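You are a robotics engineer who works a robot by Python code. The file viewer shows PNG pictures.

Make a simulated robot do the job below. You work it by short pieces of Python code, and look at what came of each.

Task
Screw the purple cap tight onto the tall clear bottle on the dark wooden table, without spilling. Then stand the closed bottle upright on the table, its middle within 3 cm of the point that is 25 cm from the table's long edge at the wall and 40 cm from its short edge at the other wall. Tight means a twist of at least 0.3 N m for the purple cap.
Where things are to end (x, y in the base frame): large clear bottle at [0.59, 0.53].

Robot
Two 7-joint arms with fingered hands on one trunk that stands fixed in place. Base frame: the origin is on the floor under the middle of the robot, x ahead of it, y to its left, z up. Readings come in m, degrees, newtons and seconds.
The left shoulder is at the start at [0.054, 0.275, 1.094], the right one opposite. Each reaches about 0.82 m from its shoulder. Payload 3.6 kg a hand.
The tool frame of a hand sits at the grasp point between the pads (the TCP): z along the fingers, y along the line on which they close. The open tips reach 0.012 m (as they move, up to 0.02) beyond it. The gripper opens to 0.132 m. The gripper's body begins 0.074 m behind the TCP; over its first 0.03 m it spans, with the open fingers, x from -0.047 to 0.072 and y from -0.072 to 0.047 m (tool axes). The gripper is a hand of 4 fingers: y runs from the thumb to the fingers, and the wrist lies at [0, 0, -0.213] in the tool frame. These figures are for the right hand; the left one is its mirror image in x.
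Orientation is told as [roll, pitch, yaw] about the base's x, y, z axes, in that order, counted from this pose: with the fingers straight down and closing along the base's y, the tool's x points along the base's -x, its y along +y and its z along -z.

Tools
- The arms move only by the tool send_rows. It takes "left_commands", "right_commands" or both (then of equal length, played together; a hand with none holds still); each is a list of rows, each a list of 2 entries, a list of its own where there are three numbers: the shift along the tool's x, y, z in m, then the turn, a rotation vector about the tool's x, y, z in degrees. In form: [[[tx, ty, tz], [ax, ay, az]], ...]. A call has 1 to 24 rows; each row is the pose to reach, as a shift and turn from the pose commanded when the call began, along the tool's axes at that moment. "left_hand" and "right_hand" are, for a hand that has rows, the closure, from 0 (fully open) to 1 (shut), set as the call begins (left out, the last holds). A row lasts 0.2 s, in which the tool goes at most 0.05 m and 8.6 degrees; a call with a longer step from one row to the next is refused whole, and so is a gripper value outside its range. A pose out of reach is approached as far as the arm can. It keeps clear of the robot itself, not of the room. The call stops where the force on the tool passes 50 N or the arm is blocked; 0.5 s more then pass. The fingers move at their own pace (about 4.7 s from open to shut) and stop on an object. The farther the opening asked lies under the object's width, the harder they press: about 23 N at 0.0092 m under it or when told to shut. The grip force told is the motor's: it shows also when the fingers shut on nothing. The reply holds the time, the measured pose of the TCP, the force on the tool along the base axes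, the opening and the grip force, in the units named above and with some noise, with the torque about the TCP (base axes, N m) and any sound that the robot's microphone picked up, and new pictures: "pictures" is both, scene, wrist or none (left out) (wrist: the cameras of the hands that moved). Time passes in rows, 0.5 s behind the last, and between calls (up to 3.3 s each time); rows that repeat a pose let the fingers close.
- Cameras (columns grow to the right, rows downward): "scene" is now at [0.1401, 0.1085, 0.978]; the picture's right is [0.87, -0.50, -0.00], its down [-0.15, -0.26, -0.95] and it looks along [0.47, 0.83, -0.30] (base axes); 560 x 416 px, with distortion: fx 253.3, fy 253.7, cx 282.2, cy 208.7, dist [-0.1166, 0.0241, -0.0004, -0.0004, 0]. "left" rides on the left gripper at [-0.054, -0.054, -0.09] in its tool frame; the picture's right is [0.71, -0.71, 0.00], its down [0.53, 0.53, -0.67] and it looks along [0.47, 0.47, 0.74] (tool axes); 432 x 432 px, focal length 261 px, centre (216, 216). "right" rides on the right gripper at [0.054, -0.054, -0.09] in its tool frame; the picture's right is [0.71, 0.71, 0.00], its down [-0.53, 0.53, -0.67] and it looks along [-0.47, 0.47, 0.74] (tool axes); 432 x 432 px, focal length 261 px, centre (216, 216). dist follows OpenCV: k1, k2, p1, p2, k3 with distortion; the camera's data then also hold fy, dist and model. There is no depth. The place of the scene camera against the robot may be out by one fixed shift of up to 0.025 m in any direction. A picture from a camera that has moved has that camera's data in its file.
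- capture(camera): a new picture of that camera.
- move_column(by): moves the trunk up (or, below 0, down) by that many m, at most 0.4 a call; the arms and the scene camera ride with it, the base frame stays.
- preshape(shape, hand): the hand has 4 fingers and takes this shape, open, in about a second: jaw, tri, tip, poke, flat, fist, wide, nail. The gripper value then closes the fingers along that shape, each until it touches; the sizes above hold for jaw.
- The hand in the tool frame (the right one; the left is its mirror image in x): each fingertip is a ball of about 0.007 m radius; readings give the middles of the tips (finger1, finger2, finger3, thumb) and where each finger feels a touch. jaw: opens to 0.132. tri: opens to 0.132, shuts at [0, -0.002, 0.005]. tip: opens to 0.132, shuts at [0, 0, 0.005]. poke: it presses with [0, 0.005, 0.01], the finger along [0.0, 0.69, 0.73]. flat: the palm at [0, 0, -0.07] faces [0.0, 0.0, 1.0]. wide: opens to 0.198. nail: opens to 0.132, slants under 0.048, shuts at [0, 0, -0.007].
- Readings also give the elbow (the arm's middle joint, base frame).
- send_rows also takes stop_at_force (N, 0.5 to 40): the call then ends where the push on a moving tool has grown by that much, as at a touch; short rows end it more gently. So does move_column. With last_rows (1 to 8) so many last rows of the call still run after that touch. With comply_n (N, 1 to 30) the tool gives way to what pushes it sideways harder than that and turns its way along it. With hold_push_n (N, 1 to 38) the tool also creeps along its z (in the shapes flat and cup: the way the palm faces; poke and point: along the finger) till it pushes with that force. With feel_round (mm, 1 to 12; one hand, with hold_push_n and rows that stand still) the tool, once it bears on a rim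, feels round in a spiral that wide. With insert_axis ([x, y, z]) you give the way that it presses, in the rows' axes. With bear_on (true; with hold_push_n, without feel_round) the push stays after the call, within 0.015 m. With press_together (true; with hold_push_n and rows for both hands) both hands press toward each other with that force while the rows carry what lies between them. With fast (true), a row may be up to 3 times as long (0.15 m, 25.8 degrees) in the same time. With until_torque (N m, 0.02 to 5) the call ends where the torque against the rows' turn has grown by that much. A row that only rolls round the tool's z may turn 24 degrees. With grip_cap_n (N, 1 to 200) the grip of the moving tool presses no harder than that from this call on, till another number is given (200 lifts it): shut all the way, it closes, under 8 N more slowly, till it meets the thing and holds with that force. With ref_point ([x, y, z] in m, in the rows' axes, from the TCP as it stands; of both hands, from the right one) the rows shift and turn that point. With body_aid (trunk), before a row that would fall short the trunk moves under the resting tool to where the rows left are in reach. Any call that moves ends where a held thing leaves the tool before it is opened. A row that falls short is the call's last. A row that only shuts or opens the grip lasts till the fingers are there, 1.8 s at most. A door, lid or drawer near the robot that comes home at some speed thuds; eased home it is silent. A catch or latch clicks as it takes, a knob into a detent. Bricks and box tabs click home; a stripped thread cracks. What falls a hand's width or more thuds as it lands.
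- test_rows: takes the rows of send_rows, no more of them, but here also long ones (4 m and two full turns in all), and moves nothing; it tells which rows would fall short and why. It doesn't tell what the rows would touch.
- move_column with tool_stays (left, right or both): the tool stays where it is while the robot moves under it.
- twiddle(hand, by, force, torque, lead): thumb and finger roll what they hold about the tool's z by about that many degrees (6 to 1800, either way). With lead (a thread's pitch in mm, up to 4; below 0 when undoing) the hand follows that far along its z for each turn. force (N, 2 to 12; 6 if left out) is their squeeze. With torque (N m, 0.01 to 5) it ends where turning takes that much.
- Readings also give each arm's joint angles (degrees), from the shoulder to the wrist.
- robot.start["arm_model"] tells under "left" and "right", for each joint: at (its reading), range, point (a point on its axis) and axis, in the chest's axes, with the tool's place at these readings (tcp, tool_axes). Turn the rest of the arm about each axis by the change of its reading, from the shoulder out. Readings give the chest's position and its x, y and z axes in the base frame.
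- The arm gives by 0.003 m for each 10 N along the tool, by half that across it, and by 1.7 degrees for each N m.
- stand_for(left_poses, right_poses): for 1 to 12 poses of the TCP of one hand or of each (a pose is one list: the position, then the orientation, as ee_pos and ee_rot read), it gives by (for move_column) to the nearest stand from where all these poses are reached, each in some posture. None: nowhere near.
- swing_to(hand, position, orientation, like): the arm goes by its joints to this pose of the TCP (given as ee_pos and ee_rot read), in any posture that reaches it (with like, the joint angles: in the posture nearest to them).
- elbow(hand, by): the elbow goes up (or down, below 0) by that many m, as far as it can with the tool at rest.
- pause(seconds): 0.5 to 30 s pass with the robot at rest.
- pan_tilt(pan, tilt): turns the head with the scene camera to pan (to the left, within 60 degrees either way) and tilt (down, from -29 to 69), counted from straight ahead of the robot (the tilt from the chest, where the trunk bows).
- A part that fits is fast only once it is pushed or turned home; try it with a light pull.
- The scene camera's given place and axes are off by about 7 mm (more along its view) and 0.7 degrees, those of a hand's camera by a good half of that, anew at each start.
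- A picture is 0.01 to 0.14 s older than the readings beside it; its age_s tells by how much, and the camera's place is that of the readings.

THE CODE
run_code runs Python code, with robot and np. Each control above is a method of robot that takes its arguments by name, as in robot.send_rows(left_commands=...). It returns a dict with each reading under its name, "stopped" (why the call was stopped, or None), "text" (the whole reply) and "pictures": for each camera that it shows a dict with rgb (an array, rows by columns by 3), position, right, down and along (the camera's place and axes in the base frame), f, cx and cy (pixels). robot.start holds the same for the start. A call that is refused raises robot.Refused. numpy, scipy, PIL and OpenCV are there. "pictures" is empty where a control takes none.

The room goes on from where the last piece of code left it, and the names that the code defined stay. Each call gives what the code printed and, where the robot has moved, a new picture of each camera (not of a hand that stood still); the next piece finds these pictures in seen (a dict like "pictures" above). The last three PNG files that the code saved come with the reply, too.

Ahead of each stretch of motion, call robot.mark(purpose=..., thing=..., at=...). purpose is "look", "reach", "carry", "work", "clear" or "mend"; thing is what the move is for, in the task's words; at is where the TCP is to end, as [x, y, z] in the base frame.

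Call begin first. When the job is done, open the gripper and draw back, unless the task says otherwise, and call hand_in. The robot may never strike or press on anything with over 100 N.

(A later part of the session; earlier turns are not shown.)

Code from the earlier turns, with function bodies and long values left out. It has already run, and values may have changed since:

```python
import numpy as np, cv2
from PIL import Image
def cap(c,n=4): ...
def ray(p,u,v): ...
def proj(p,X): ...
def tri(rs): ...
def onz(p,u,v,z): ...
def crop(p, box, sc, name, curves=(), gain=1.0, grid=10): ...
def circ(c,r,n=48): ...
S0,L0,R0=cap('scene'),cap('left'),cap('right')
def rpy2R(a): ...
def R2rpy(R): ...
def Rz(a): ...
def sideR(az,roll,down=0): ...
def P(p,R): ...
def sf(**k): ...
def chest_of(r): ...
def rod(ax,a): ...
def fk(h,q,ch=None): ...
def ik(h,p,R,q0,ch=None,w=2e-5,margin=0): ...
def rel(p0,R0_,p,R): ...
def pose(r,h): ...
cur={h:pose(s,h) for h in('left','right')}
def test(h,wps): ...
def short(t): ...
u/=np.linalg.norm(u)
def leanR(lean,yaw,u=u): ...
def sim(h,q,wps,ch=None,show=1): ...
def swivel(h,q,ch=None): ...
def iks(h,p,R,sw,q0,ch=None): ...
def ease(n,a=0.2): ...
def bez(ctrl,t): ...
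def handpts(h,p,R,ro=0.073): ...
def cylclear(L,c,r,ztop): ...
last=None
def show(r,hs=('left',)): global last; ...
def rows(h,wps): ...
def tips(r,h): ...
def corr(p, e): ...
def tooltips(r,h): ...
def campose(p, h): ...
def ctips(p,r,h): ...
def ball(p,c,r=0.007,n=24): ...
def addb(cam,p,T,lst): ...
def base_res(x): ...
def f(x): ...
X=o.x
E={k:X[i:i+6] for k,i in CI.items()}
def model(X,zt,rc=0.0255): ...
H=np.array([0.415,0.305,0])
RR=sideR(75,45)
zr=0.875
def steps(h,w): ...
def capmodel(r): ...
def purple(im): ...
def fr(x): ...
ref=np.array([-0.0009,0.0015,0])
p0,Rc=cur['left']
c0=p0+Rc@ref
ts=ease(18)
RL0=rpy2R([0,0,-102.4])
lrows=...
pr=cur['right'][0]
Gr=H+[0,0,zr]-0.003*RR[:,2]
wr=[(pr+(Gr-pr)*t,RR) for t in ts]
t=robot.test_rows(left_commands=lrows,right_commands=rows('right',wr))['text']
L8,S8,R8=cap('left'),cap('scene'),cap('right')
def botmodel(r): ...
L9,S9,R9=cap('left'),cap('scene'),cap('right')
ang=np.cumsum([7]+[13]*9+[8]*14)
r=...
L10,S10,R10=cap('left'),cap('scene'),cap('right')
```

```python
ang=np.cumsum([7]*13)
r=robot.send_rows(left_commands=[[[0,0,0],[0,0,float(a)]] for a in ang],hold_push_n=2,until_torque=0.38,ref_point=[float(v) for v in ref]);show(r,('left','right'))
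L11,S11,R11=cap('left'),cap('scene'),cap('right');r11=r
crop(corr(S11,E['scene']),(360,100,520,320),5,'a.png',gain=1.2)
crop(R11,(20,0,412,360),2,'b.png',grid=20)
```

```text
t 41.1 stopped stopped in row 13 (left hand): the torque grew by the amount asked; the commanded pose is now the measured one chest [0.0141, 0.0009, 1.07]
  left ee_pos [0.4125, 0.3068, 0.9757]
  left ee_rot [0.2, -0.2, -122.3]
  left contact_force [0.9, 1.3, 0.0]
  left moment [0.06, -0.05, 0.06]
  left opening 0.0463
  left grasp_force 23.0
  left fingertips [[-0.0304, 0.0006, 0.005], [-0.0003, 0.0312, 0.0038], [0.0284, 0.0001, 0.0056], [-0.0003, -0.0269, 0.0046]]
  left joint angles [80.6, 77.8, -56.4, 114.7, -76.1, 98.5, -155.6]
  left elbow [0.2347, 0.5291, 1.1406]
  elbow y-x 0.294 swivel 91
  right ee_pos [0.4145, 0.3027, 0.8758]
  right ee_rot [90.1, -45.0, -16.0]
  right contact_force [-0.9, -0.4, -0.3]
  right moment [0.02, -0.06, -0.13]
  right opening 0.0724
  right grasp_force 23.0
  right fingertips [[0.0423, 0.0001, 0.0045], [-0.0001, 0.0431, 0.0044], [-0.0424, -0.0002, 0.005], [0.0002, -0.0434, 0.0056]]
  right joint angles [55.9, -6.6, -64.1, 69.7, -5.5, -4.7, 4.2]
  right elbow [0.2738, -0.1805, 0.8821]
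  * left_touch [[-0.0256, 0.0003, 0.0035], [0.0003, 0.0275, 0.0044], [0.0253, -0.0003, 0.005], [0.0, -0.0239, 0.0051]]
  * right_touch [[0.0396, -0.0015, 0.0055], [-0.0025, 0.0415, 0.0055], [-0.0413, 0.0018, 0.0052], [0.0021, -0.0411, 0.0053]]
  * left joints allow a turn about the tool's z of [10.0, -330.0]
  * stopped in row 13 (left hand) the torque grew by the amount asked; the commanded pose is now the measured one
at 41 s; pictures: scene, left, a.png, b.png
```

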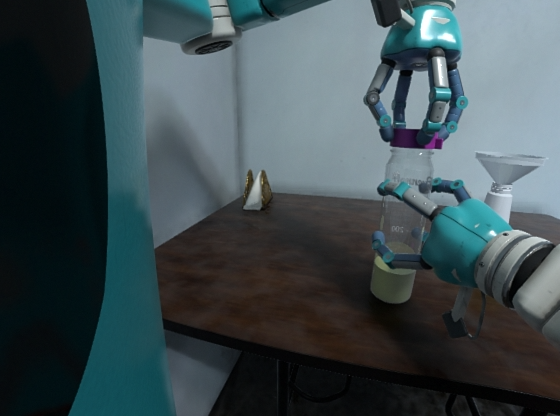

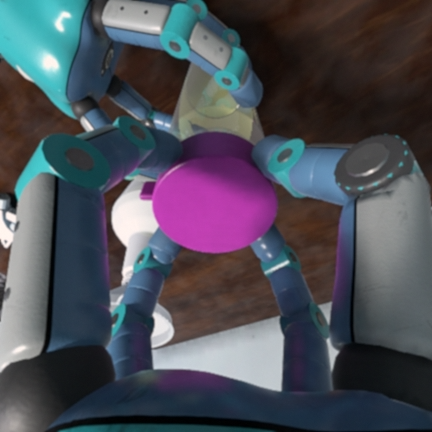

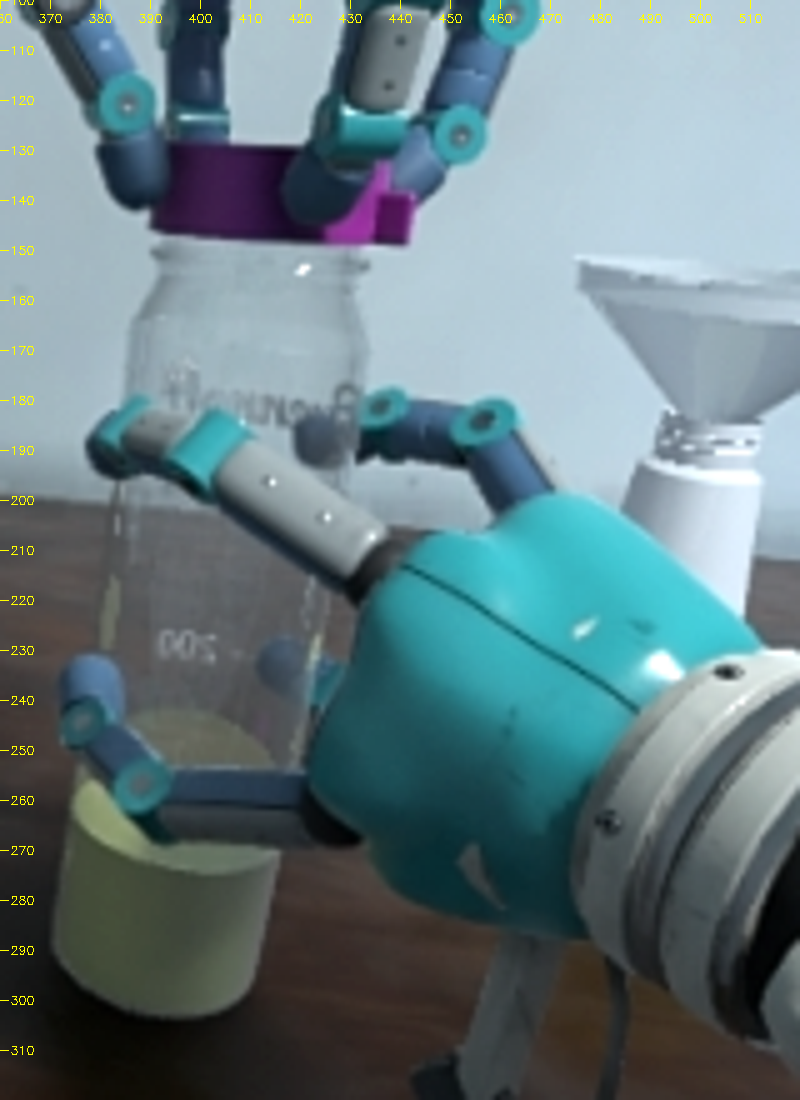

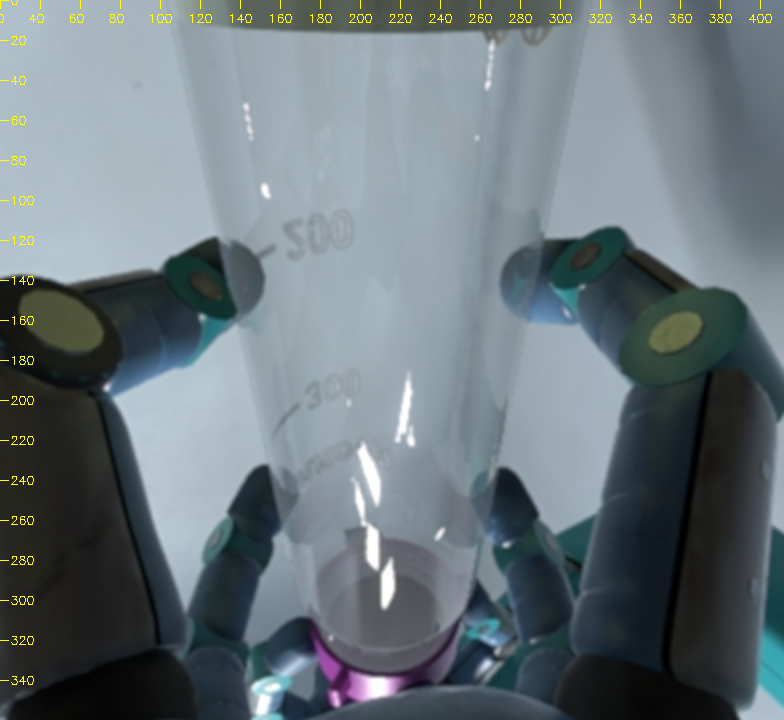

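```python
r=robot.send_rows(left_commands=[[[0,0,0],[0,0,a]] for a in (1.0,2.0,3.0)],until_torque=0.6,ref_point=[float(v) for v in ref]);show(r,('left','right'))
L12,S12,R12=cap('left'),cap('scene'),cap('right');r12=r
```

```text
t 42.2 stopped None chest [0.0141, 0.0009, 1.07]
  left ee_pos [0.4127, 0.3065, 0.976]
  left ee_rot [0.3, -0.2, -125.0]
  left contact_force [2.0, 0.6, -1.9]
  left moment [0.01, -0.09, 0.39]
  left opening 0.0463
  left grasp_force 22.8
  left fingertips [[-0.0303, -0.0002, 0.0041], [-0.0003, 0.0312, 0.0038], [0.0284, 0.0001, 0.0056], [-0.0003, -0.0269, 0.0046]]
  left joint angles [80.4, 77.7, -56.0, 114.8, -76.2, 98.5, -158.0]
  left elbow [0.2317, 0.5285, 1.1398]
  elbow y-x 0.297 swivel 91
  right ee_pos [0.4141, 0.3031, 0.8762]
  right ee_rot [89.9, -45.1, -16.3]
  right contact_force [-1.9, 0.8, -0.4]
  right moment [-0.05, -0.1, -0.38]
  right opening 0.0724
  right grasp_force 23.1
  right fingertips [[0.0423, 0.0001, 0.0045], [-0.0001, 0.0431, 0.0044], [-0.0424, -0.0002, 0.005], [0.0002, -0.0434, 0.0056]]
  right joint angles [55.7, -6.6, -63.9, 70.2, -5.7, -5.4, 4.0]
  right elbow [0.275, -0.1801, 0.8825]
  * left_touch [[-0.0264, -0.0001, 0.0038], [-0.0003, 0.0277, 0.0036], [0.0249, 0.0002, 0.0051], [0.0002, -0.0243, 0.0053]]
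  * right_touch [[0.0393, -0.0013, 0.0057], [-0.0012, 0.0423, 0.0047], [-0.0402, 0.0022, 0.0057], [0.0021, -0.0407, 0.0044]]
  * left joints allow a turn about the tool's z of [10.0, -330.0]
at 42 s; pictures: scene
```

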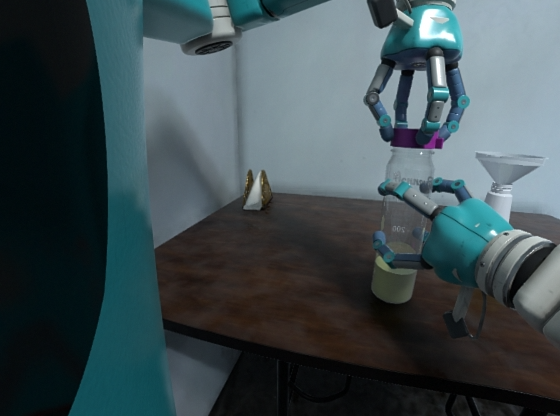

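```python
for zt in (0.750,0.754):
    a=[onz(corr(R0,E['right']),u_,305,zt) for u_ in (140,280)]+[onz(corr(S0,E['scene']),u_,v_,zt) for u_,v_ in ((280,193.2),(400,202))]
    b=[onz(corr(L0,E['left']),u_,249.3,zt) for u_ in (100,260)]
    print(zt,'long x+y',[round(p[0]+p[1],3) for p in a],'short y-x',[round(p[1]-p[0],3) for p in b])
    sm=np.mean([p[0]+p[1] for p in a[:2]])-0.25*2**.5;df=np.mean([p[1]-p[0] for p in b])-0.4*2**.5;print(' goal',(sm-df)/2,(sm+df)/2)
p0=cur['left'][0]
ts=ease(14)
for Gx in ([0.59,0.53],[0.585,0.528],[0.58,0.526]):
    g=np.array(Gx+[0.980])
    wl=[(bez([p0,p0+[0.015,0.07,0.025],[0.49,0.46,1.01],g+[-0.01,-0.01,0.02],g],t),rpy2R([0,0,-125+60*t])) for t in ts]
    print(Gx,test('left',wl+[(g-[0,0,0.01],wl[-1][1])]))
    _=sim('left',last['left_joint angles'],wl,show=13)
```

```text
0.75 long x+y [np.float64(1.46), np.float64(1.465), np.float64(1.48), np.float64(1.485)] short y-x [np.float64(0.501), np.float64(0.498)]
 goal 0.5874516303018265 0.5213703467140547
0.754 long x+y [np.float64(1.45), np.float64(1.455), np.float64(1.458), np.float64(1.463)] short y-x [np.float64(0.495), np.float64(0.491)]
 goal 0.5856847434048805 0.5130111511454144
[0.59, 0.53] every row is in reach
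left fingertips at the last pose, as now bent (base frame): [[0.605, 0.501, 0.965], [0.621, 0.541, 0.965], [0.58, 0.555, 0.964], [0.568, 0.517, 0.964]]
0 [0.415 0.316 0.979] [  81.   78.  -56.  113.  -76.   99. -158.] 0.0 elbow [0.23  0.532 1.139] y-x 0.302
13 [0.59 0.53 0.98] [  92.   54.  -67.   19.  -95.  101. -170.] 0.0 elbow [0.325 0.427 1.141] y-x 0.102
[0.585, 0.528] every row is in reach
left fingertips at the last pose, as now bent (base frame): [[0.6, 0.499, 0.965], [0.616, 0.539, 0.965], [0.575, 0.553, 0.964], [0.563, 0.515, 0.964]]
0 [0.415 0.316 0.979] [  81.   78.  -56.  113.  -76.   99. -158.] 0.0 elbow [0.23  0.532 1.139] y-x 0.302
13 [0.585 0.528 0.98 ] [  90.   58.  -66.   28.  -93.  101. -165.] 0.0 elbow [0.312 0.448 1.138] y-x 0.136
[0.58, 0.526] every row is in reach
left fingertips at the last pose, as now bent (base frame): [[0.595, 0.497, 0.965], [0.61, 0.537, 0.965], [0.57, 0.551, 0.964], [0.558, 0.513, 0.964]]
0 [0.415 0.316 0.979] [  81.   78.  -56.  113.  -76.   99. -158.] 0.0 elbow [0.23  0.532 1.139] y-x 0.302
13 [0.58  0.526 0.98 ] [  89.   60.  -66.   34.  -93.  102. -162.] 0.0 elbow [0.304 0.461 1.136] y-x 0.157
at 42 s; pictures: scene
```

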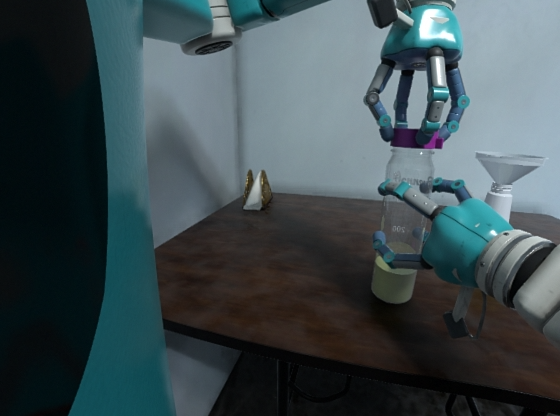

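```python
r=robot.send_rows(left_commands=[[[0,0,0],[0,0,a]] for a in (0.8,1.5)],until_torque=0.3,ref_point=[float(v) for v in ref]);show(r,('left','right'))
```

```text
t 43.1 stopped None chest [0.0142, 0.0009, 1.07]
  left ee_pos [0.4133, 0.3071, 0.9746]
  left ee_rot [0.1, -0.5, -126.1]
  left contact_force [1.9, 0.2, -1.6]
  left moment [-0.04, -0.07, 0.56]
  left opening 0.0463
  left grasp_force 22.8
  left fingertips [[-0.0303, -0.0002, 0.0041], [-0.0003, 0.0312, 0.0038], [0.0284, 0.0001, 0.0056], [-0.0003, -0.0269, 0.0046]]
  left joint angles [80.4, 77.5, -56.0, 114.5, -76.2, 98.8, -159.3]
  left elbow [0.2319, 0.5272, 1.1399]
  elbow y-x 0.295 swivel 91
  right ee_pos [0.4144, 0.3032, 0.8761]
  right ee_rot [89.9, -45.0, -16.5]
  right contact_force [-0.9, 1.0, 0.6]
  right moment [-0.04, -0.08, -0.58]
  right opening 0.0724
  right grasp_force 22.8
  right fingertips [[0.0423, 0.0001, 0.0045], [-0.0001, 0.0431, 0.0044], [-0.0424, -0.0002, 0.005], [0.0002, -0.0434, 0.0056]]
  right joint angles [55.5, -6.7, -63.8, 70.2, -5.8, -5.6, 3.9]
  right elbow [0.2718, -0.1787, 0.8818]
  * left_touch [[-0.026, 0.0, 0.0051], [-0.001, 0.0277, 0.0046], [0.0251, -0.0003, 0.0051], [0.0001, -0.0245, 0.005]]
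  * right_touch [[0.0407, -0.0019, 0.0054], [-0.0022, 0.0418, 0.0056], [-0.0412, 0.0024, 0.0056], [0.0017, -0.0414, 0.0047]]
  * left joints allow a turn about the tool's z of [10.0, -330.0]
at 43 s; pictures: scene
```

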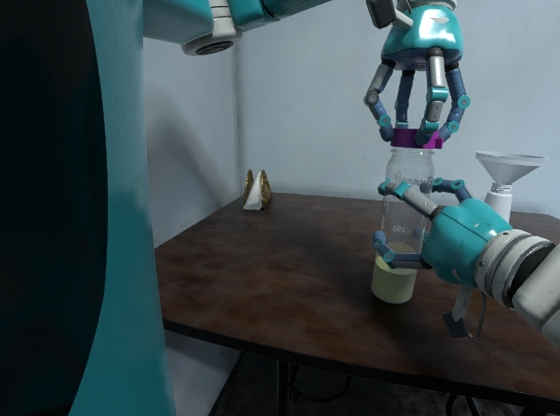

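```python
pr=cur['right'][0];Rend=pr-0.13*RR[:,2]+[0,0,0.06]
robot.mark(purpose='clear',thing='tall clear bottle',at=[float(v) for v in pr])
r=robot.send_rows(right_commands=[[[0,0,0],[0,0,0]]],right_hand=0.1);show(r,('left','right'))
assert r['stopped'] is None and r['right_opening']>0.11 and r['left_opening']>0.04
p0=cur['left'][0];pr=cur['right'][0];y0=r['left_ee_rot'][2]
g=np.array([0.586,0.526,0.984]);ts=ease(16)
wl=[(bez([p0,p0+[0.008,0.04,0.03],[0.48,0.46,1.005],g+[-0.01,-0.01,0.015],g],t),rpy2R([0,0,y0+(-22-y0)*t])) for t in ts]
wr=[(bez([pr,pr-0.08*RR[:,2],Rend],t),RR) for t in ts]
print(steps('left',wl),np.array([p[2] for p,_ in wl]))
t=robot.test_rows(left_commands=rows('left',wl),right_commands=rows('right',wr))['text'];assert t.startswith('every'),t
robot.mark(purpose='carry',thing='tall clear bottle',at=[0.586,0.526,0.973])
r=robot.send_rows(left_commands=rows('left',wl),right_commands=rows('right',wr));show(r,('left','right'))
L13,S13,R13=cap('left'),cap('scene'),cap('right');r13=r
crop(corr(S13,E['scene']),(330,100,430,260),6,'a.png',botmodel(r)+[circ([0.59,0.53,0.752],0.03)],gain=1.2)
```

```text
t 45.0 stopped None chest [0.0141, 0.0009, 1.07]
  left ee_pos [0.4128, 0.3075, 0.9746]
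  left ee_rot [0.0, -0.2, -127.2]
  left contact_force [0.3, -0.4, -2.1]
  left moment [0.01, -0.01, -0.01]
  left opening 0.0463
  left grasp_force 23.5
  left fingertips [[-0.0303, -0.0002, 0.0041], [-0.0003, 0.0312, 0.0038], [0.0283, 0.0005, 0.0042], [-0.0003, -0.0269, 0.0046]]
  left joint angles [80.4, 77.6, -56.0, 114.4, -76.1, 98.9, -160.4]
  left elbow [0.2322, 0.5272, 1.1394]
  elbow y-x 0.295 swivel 91
  right ee_pos [0.4141, 0.3031, 0.8763]
  right ee_rot [89.8, -45.0, -15.5]
  right contact_force [-0.4, 1.2, 0.8]
  right moment [0.03, 0.01, -0.01]
  right opening 0.1193
  right grasp_force 0.1
  right fingertips [[0.0666, -0.0004, 0.0052], [0.0004, 0.0667, 0.0046], [-0.0655, -0.0003, 0.0047], [-0.0004, -0.0666, 0.0051]]
  right joint angles [56.4, -6.3, -64.4, 69.9, -5.1, -4.6, 4.5]
  right elbow [0.2755, -0.182, 0.889]
  * left_mean force [0.56, 0.05, -1.42]
  * left_touch [[-0.0259, 0.0002, 0.0048], [0.0, 0.0271, 0.0041], [0.0251, 0.0002, 0.0044], [-0.0003, -0.0248, 0.0054]]
  * right_mean force [-0.31, 0.09, -0.3]
  * right joints allow a turn about the tool's z of [80.0, -220.0]
(np.float64(0.027249418397090844), np.float64(7.7299655568312495)) [0.9777 0.9823 0.9876 0.9926 0.9961 0.9985 0.9998 1.0002 0.9997 0.9985 0.9966 0.9941 0.991  0.988  0.9856 0.984 ]
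t 48.7 stopped None chest [0.0143, 0.001, 1.07]
  left ee_pos [0.5861, 0.5261, 0.9844]
  left ee_rot [0.0, -0.1, -21.9]
  left contact_force [-0.2, 0.1, -1.5]
  left moment [0.0, -0.02, -0.01]
  left opening 0.0463
  left grasp_force 23.2
  left fingertips [[-0.0303, -0.0002, 0.0041], [-0.0003, 0.0312, 0.0038], [0.0293, 0.0009, 0.0047], [-0.0003, -0.0269, 0.0046]]
  left joint angles [90.4, 58.2, -65.3, 29.3, -94.0, 102.0, -121.6]
  left elbow [0.3131, 0.4483, 1.1404]
  elbow y-x 0.135 swivel 97
  right ee_pos [0.3813, 0.1768, 0.935]
  right ee_rot [89.7, -44.8, -15.1]
  right contact_force [0.2, 0.6, -0.4]
  right moment [0.01, 0.01, -0.01]
  right opening 0.1193
  right grasp_force 0.0
  right fingertips [[0.0666, -0.0004, 0.0052], [0.0004, 0.0667, 0.0046], [-0.0655, -0.0003, 0.0047], [-0.0004, -0.0666, 0.0051]]
  right joint angles [55.1, 19.0, -66.0, 108.7, 2.0, -19.5, 7.1]
  right elbow [0.3012, -0.3149, 0.8928]
  * left_touch [[-0.026, 0.0, 0.0043], [-0.0003, 0.0266, 0.0038], [0.0254, -0.0005, 0.0043], [-0.0003, -0.0241, 0.0055]]
  * left joints allow a turn about the tool's z of [50.0, -290.0]
  * right joints allow a turn about the tool's z of [140.0, -260.0]
at 49 s; pictures: scene, right, left, a.png
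```

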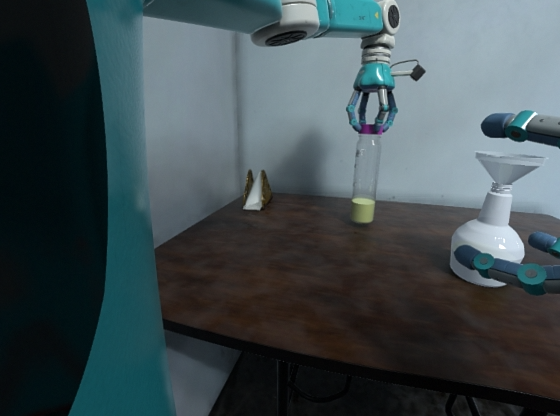

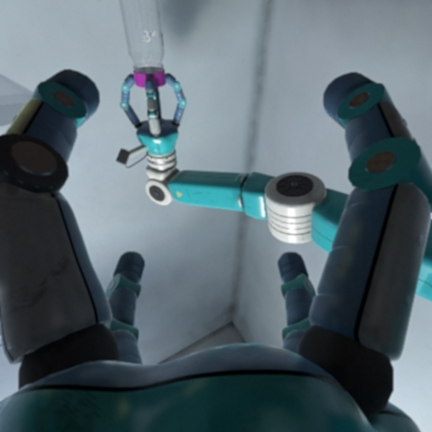

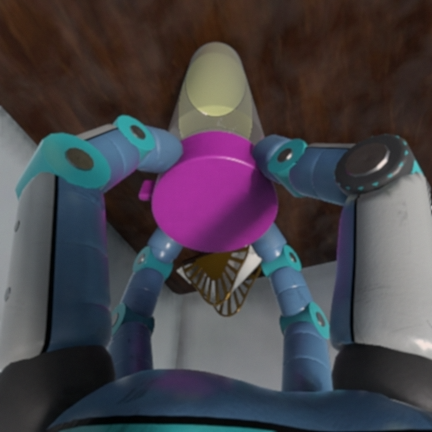

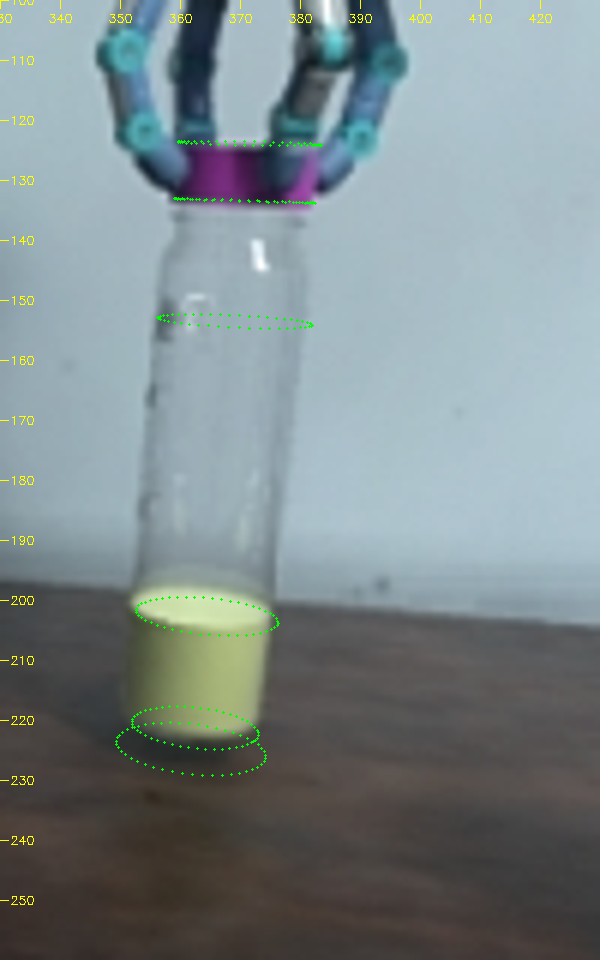

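```python
zs=np.cumsum([0.003,0.003]+[0.0015]*10)
r=robot.send_rows(left_commands=[[[0,0,float(z)],[0,0,0]] for z in zs],stop_at_force=3.5);show(r)
L14,S14=cap('left'),cap('scene');r14=r
crop(corr(S14,E['scene']),(330,100,430,260),6,'a.png',[circ([0.59,0.53,0.752],0.03),circ([0.586,0.528,X[23]],0.0275)],gain=1.2)
```

```text
t 50.9 stopped stopped in row 9 (left hand): the force on the tool changed by as much as was asked; the commanded pose now lies on the row's line, as far along as the tool got chest [0.0142, 0.0009, 1.07]
  left ee_pos [0.5862, 0.5262, 0.971]
  left ee_rot [0.2, -0.1, -21.9]
  left contact_force [0.2, -1.2, -0.5]
  left moment [0.0, -0.01, -0.01]
  left opening 0.0463
  left grasp_force 22.9
  left fingertips [[-0.0303, -0.0002, 0.0041], [-0.0003, 0.0312, 0.0038], [0.0293, 0.0009, 0.0047], [-0.0003, -0.0269, 0.0046]]
  left joint angles [88.7, 58.8, -65.0, 31.3, -93.5, 100.8, -120.7]
  left elbow [0.3102, 0.4557, 1.1349]
  elbow y-x 0.146 swivel 96
  * left_touch [[-0.0259, 0.0001, 0.0039], [0.0001, 0.0275, 0.0041], [0.0251, 0.0007, 0.0049], [0.0001, -0.0232, 0.0057]]
  * left joints allow a turn about the tool's z of [50.0, -290.0]
  * stopped in row 9 (left hand) the force on the tool changed by as much as was asked; the commanded pose now lies on the row's line, as far along as the tool got
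at 51 s; pictures: scene, left, a.png
```

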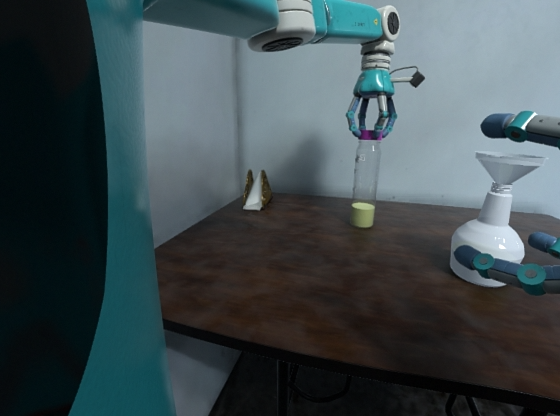

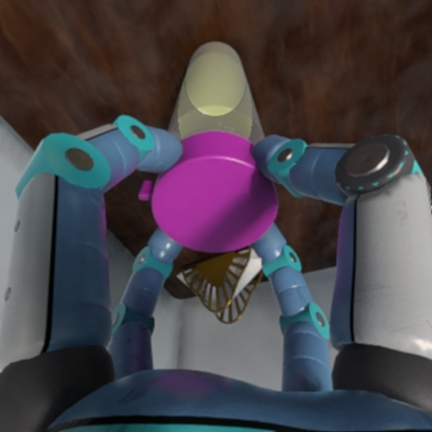

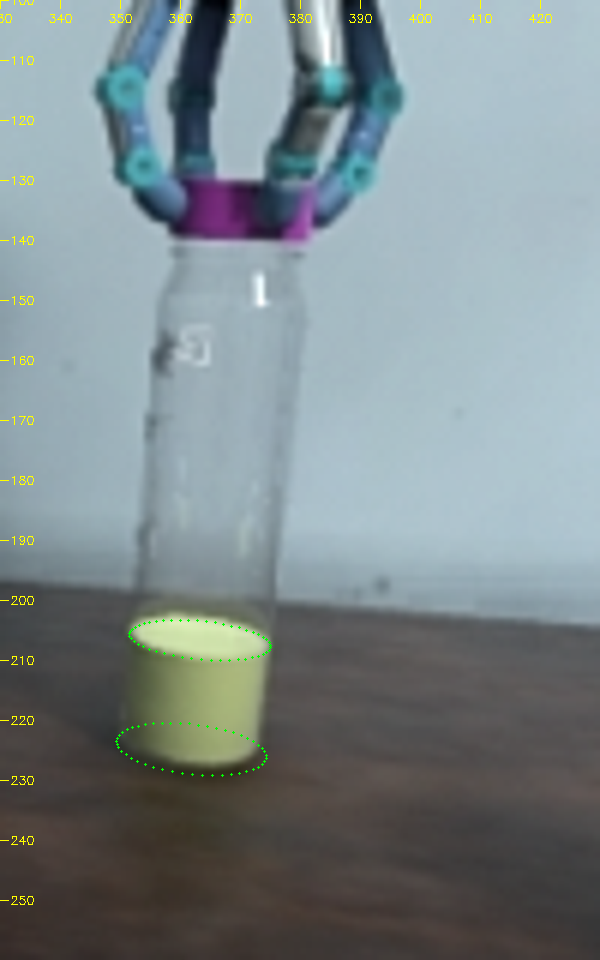

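```python
p0,Rc=cur['left'];pe=p0-0.13*u+[0,0,0.10]
wl=[(bez([p0,p0-0.012*u+[0,0,0.075],pe],t),Rc) for t in ease(9)]
t=test('left',wl);assert t.startswith('every'),t
robot.mark(purpose='clear',thing='tall clear bottle',at=[float(v) for v in pe])
r=robot.send_rows(left_commands=[[[0,0,0],[0,0,0]]],left_hand=0.28);show(r)
assert r['left_opening']>0.085 and 'left_touch' not in r
r=robot.send_rows(left_commands=rows('left',wl),left_hand=0.0);show(r,('left','right'))
L15,S15,R15=cap('left'),cap('scene'),cap('right')
Mf=[circ([0.586,0.528,0.9745],0.0254),circ([0.586,0.528,X[23]],0.0275)]
crop(corr(S15,E['scene']),(330,100,430,260),6,'a.png',Mf,gain=1.2)
c=proj(corr(R15,E['right']),[0.586,0.528,0.96])[0].astype(int)
crop(corr(R15,E['right']),(c[0]-50,0,c[0]+50,c[1]+40),7,'b.png',Mf)
Image.fromarray(np.hstack([S0['rgb'][100:320,220:],S15['rgb'][100:320,220:]])).resize((1360,440),Image.LANCZOS).save('c.png')
```

```text
t 52.4 stopped None chest [0.0141, 0.0009, 1.07]
  left ee_pos [0.5857, 0.5259, 0.9708]
  left ee_rot [0.2, 0.0, -21.9]
  left contact_force [-0.1, 0.6, -0.7]
  left moment [-0.02, 0.0, 0.0]
  left opening 0.0924
  left grasp_force 0.0
  left fingertips [[-0.0543, -0.0002, 0.0052], [-0.0004, 0.0538, 0.0047], [0.0537, 0.0005, 0.0057], [0.0003, -0.0539, 0.0048]]
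  left joint angles [88.5, 59.0, -65.0, 31.8, -93.4, 100.8, -120.4]
  left elbow [0.3076, 0.4581, 1.1345]
  elbow y-x 0.151 swivel 96
  * left_mean force [-0.08, -0.13, 0.29]
  * right_mean force [0.01, 0.07, 0.12]
  * left joints allow a turn about the tool's z of [50.0, -290.0]
t 54.7 stopped None chest [0.0145, -0.0, 1.071]
  left ee_pos [0.468, 0.4701, 1.0721]
  left ee_rot [-0.1, 0.0, -22.1]
  left contact_force [-0.6, 0.3, 0.0]
  left moment [0.01, -0.01, 0.0]
  left opening 0.1315
  left grasp_force 0.1
  left fingertips [[-0.0731, -0.0007, 0.0049], [-0.0004, 0.073, 0.0054], [0.0728, -0.0004, 0.0049], [-0.0001, -0.0736, 0.0053]]
  left joint angles [94.1, 84.7, -65.9, 80.4, -76.3, 109.3, -92.3]
  left elbow [0.2048, 0.534, 1.1858]
  elbow y-x 0.329 swivel 94
  right ee_pos [0.3811, 0.1768, 0.9349]
  right ee_rot [89.9, -44.9, -15.1]
  right contact_force [0.3, 0.2, 0.2]
  right moment [0.03, -0.02, 0.02]
  right opening 0.1193
  right grasp_force 0.0
  right fingertips [[0.0666, -0.0004, 0.0052], [0.0004, 0.0667, 0.0046], [-0.0655, -0.0003, 0.0047], [-0.0004, -0.0666, 0.0051]]
  right joint angles [55.0, 19.0, -66.0, 108.6, 2.0, -19.4, 7.0]
  right elbow [0.3012, -0.3149, 0.8928]
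  * left joints allow a turn about the tool's z of [80.0, -260.0]
at 55 s; pictures: scene, left, a.png, b.png, c.png
```

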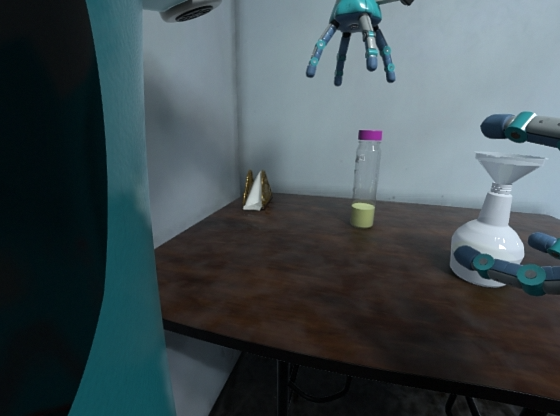

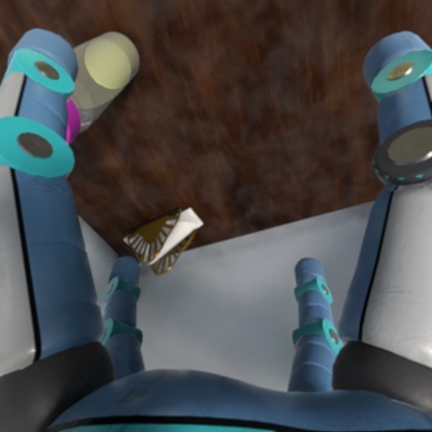

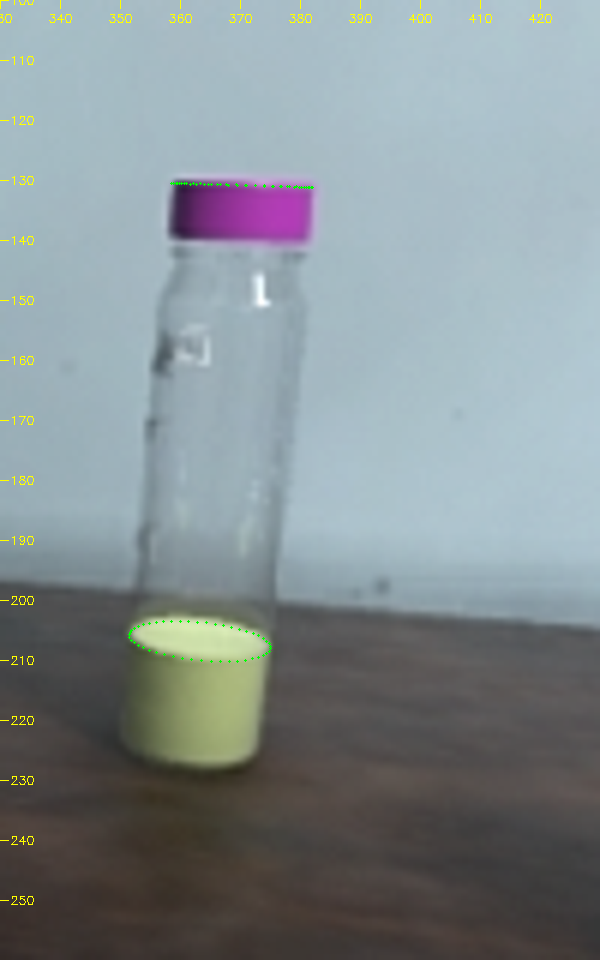

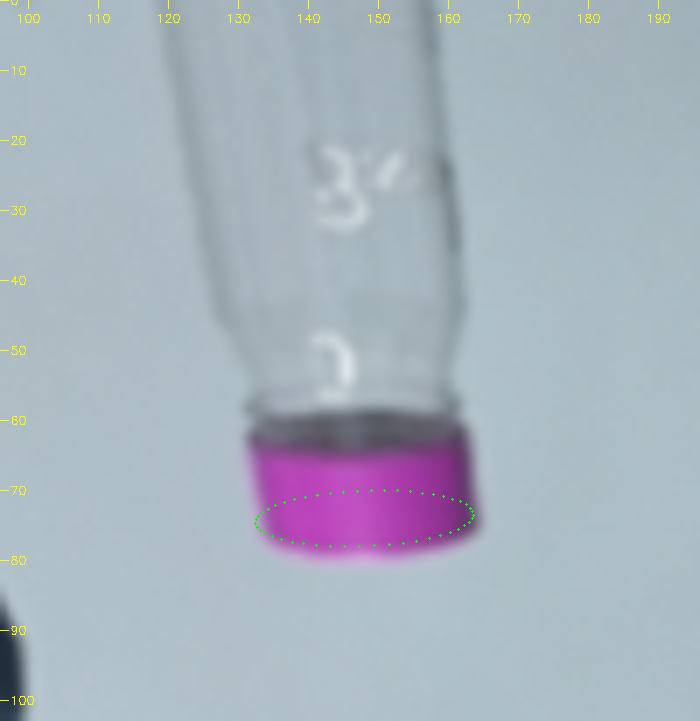

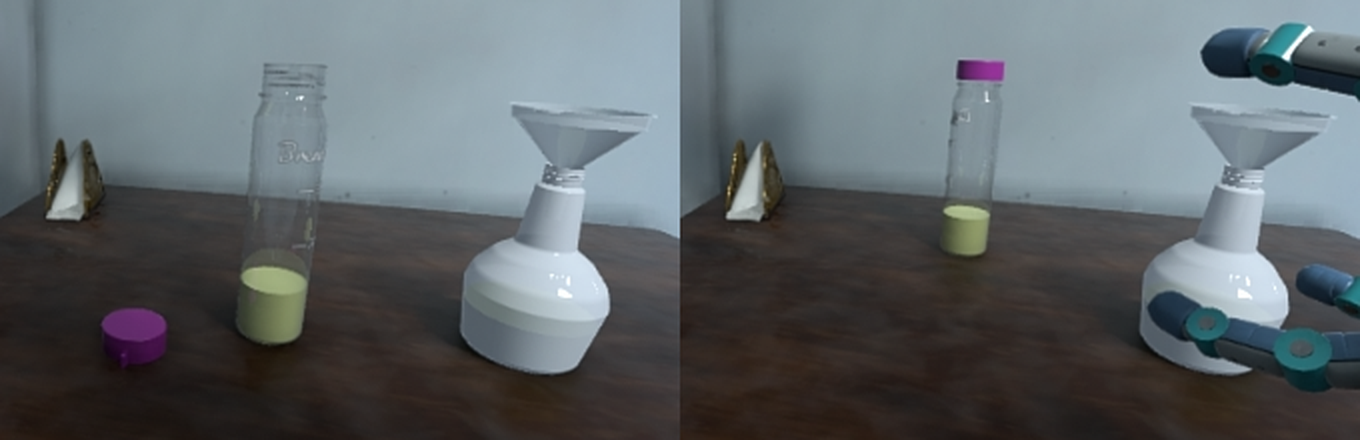

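Request:
hand_in()

```text
Handed in.
```

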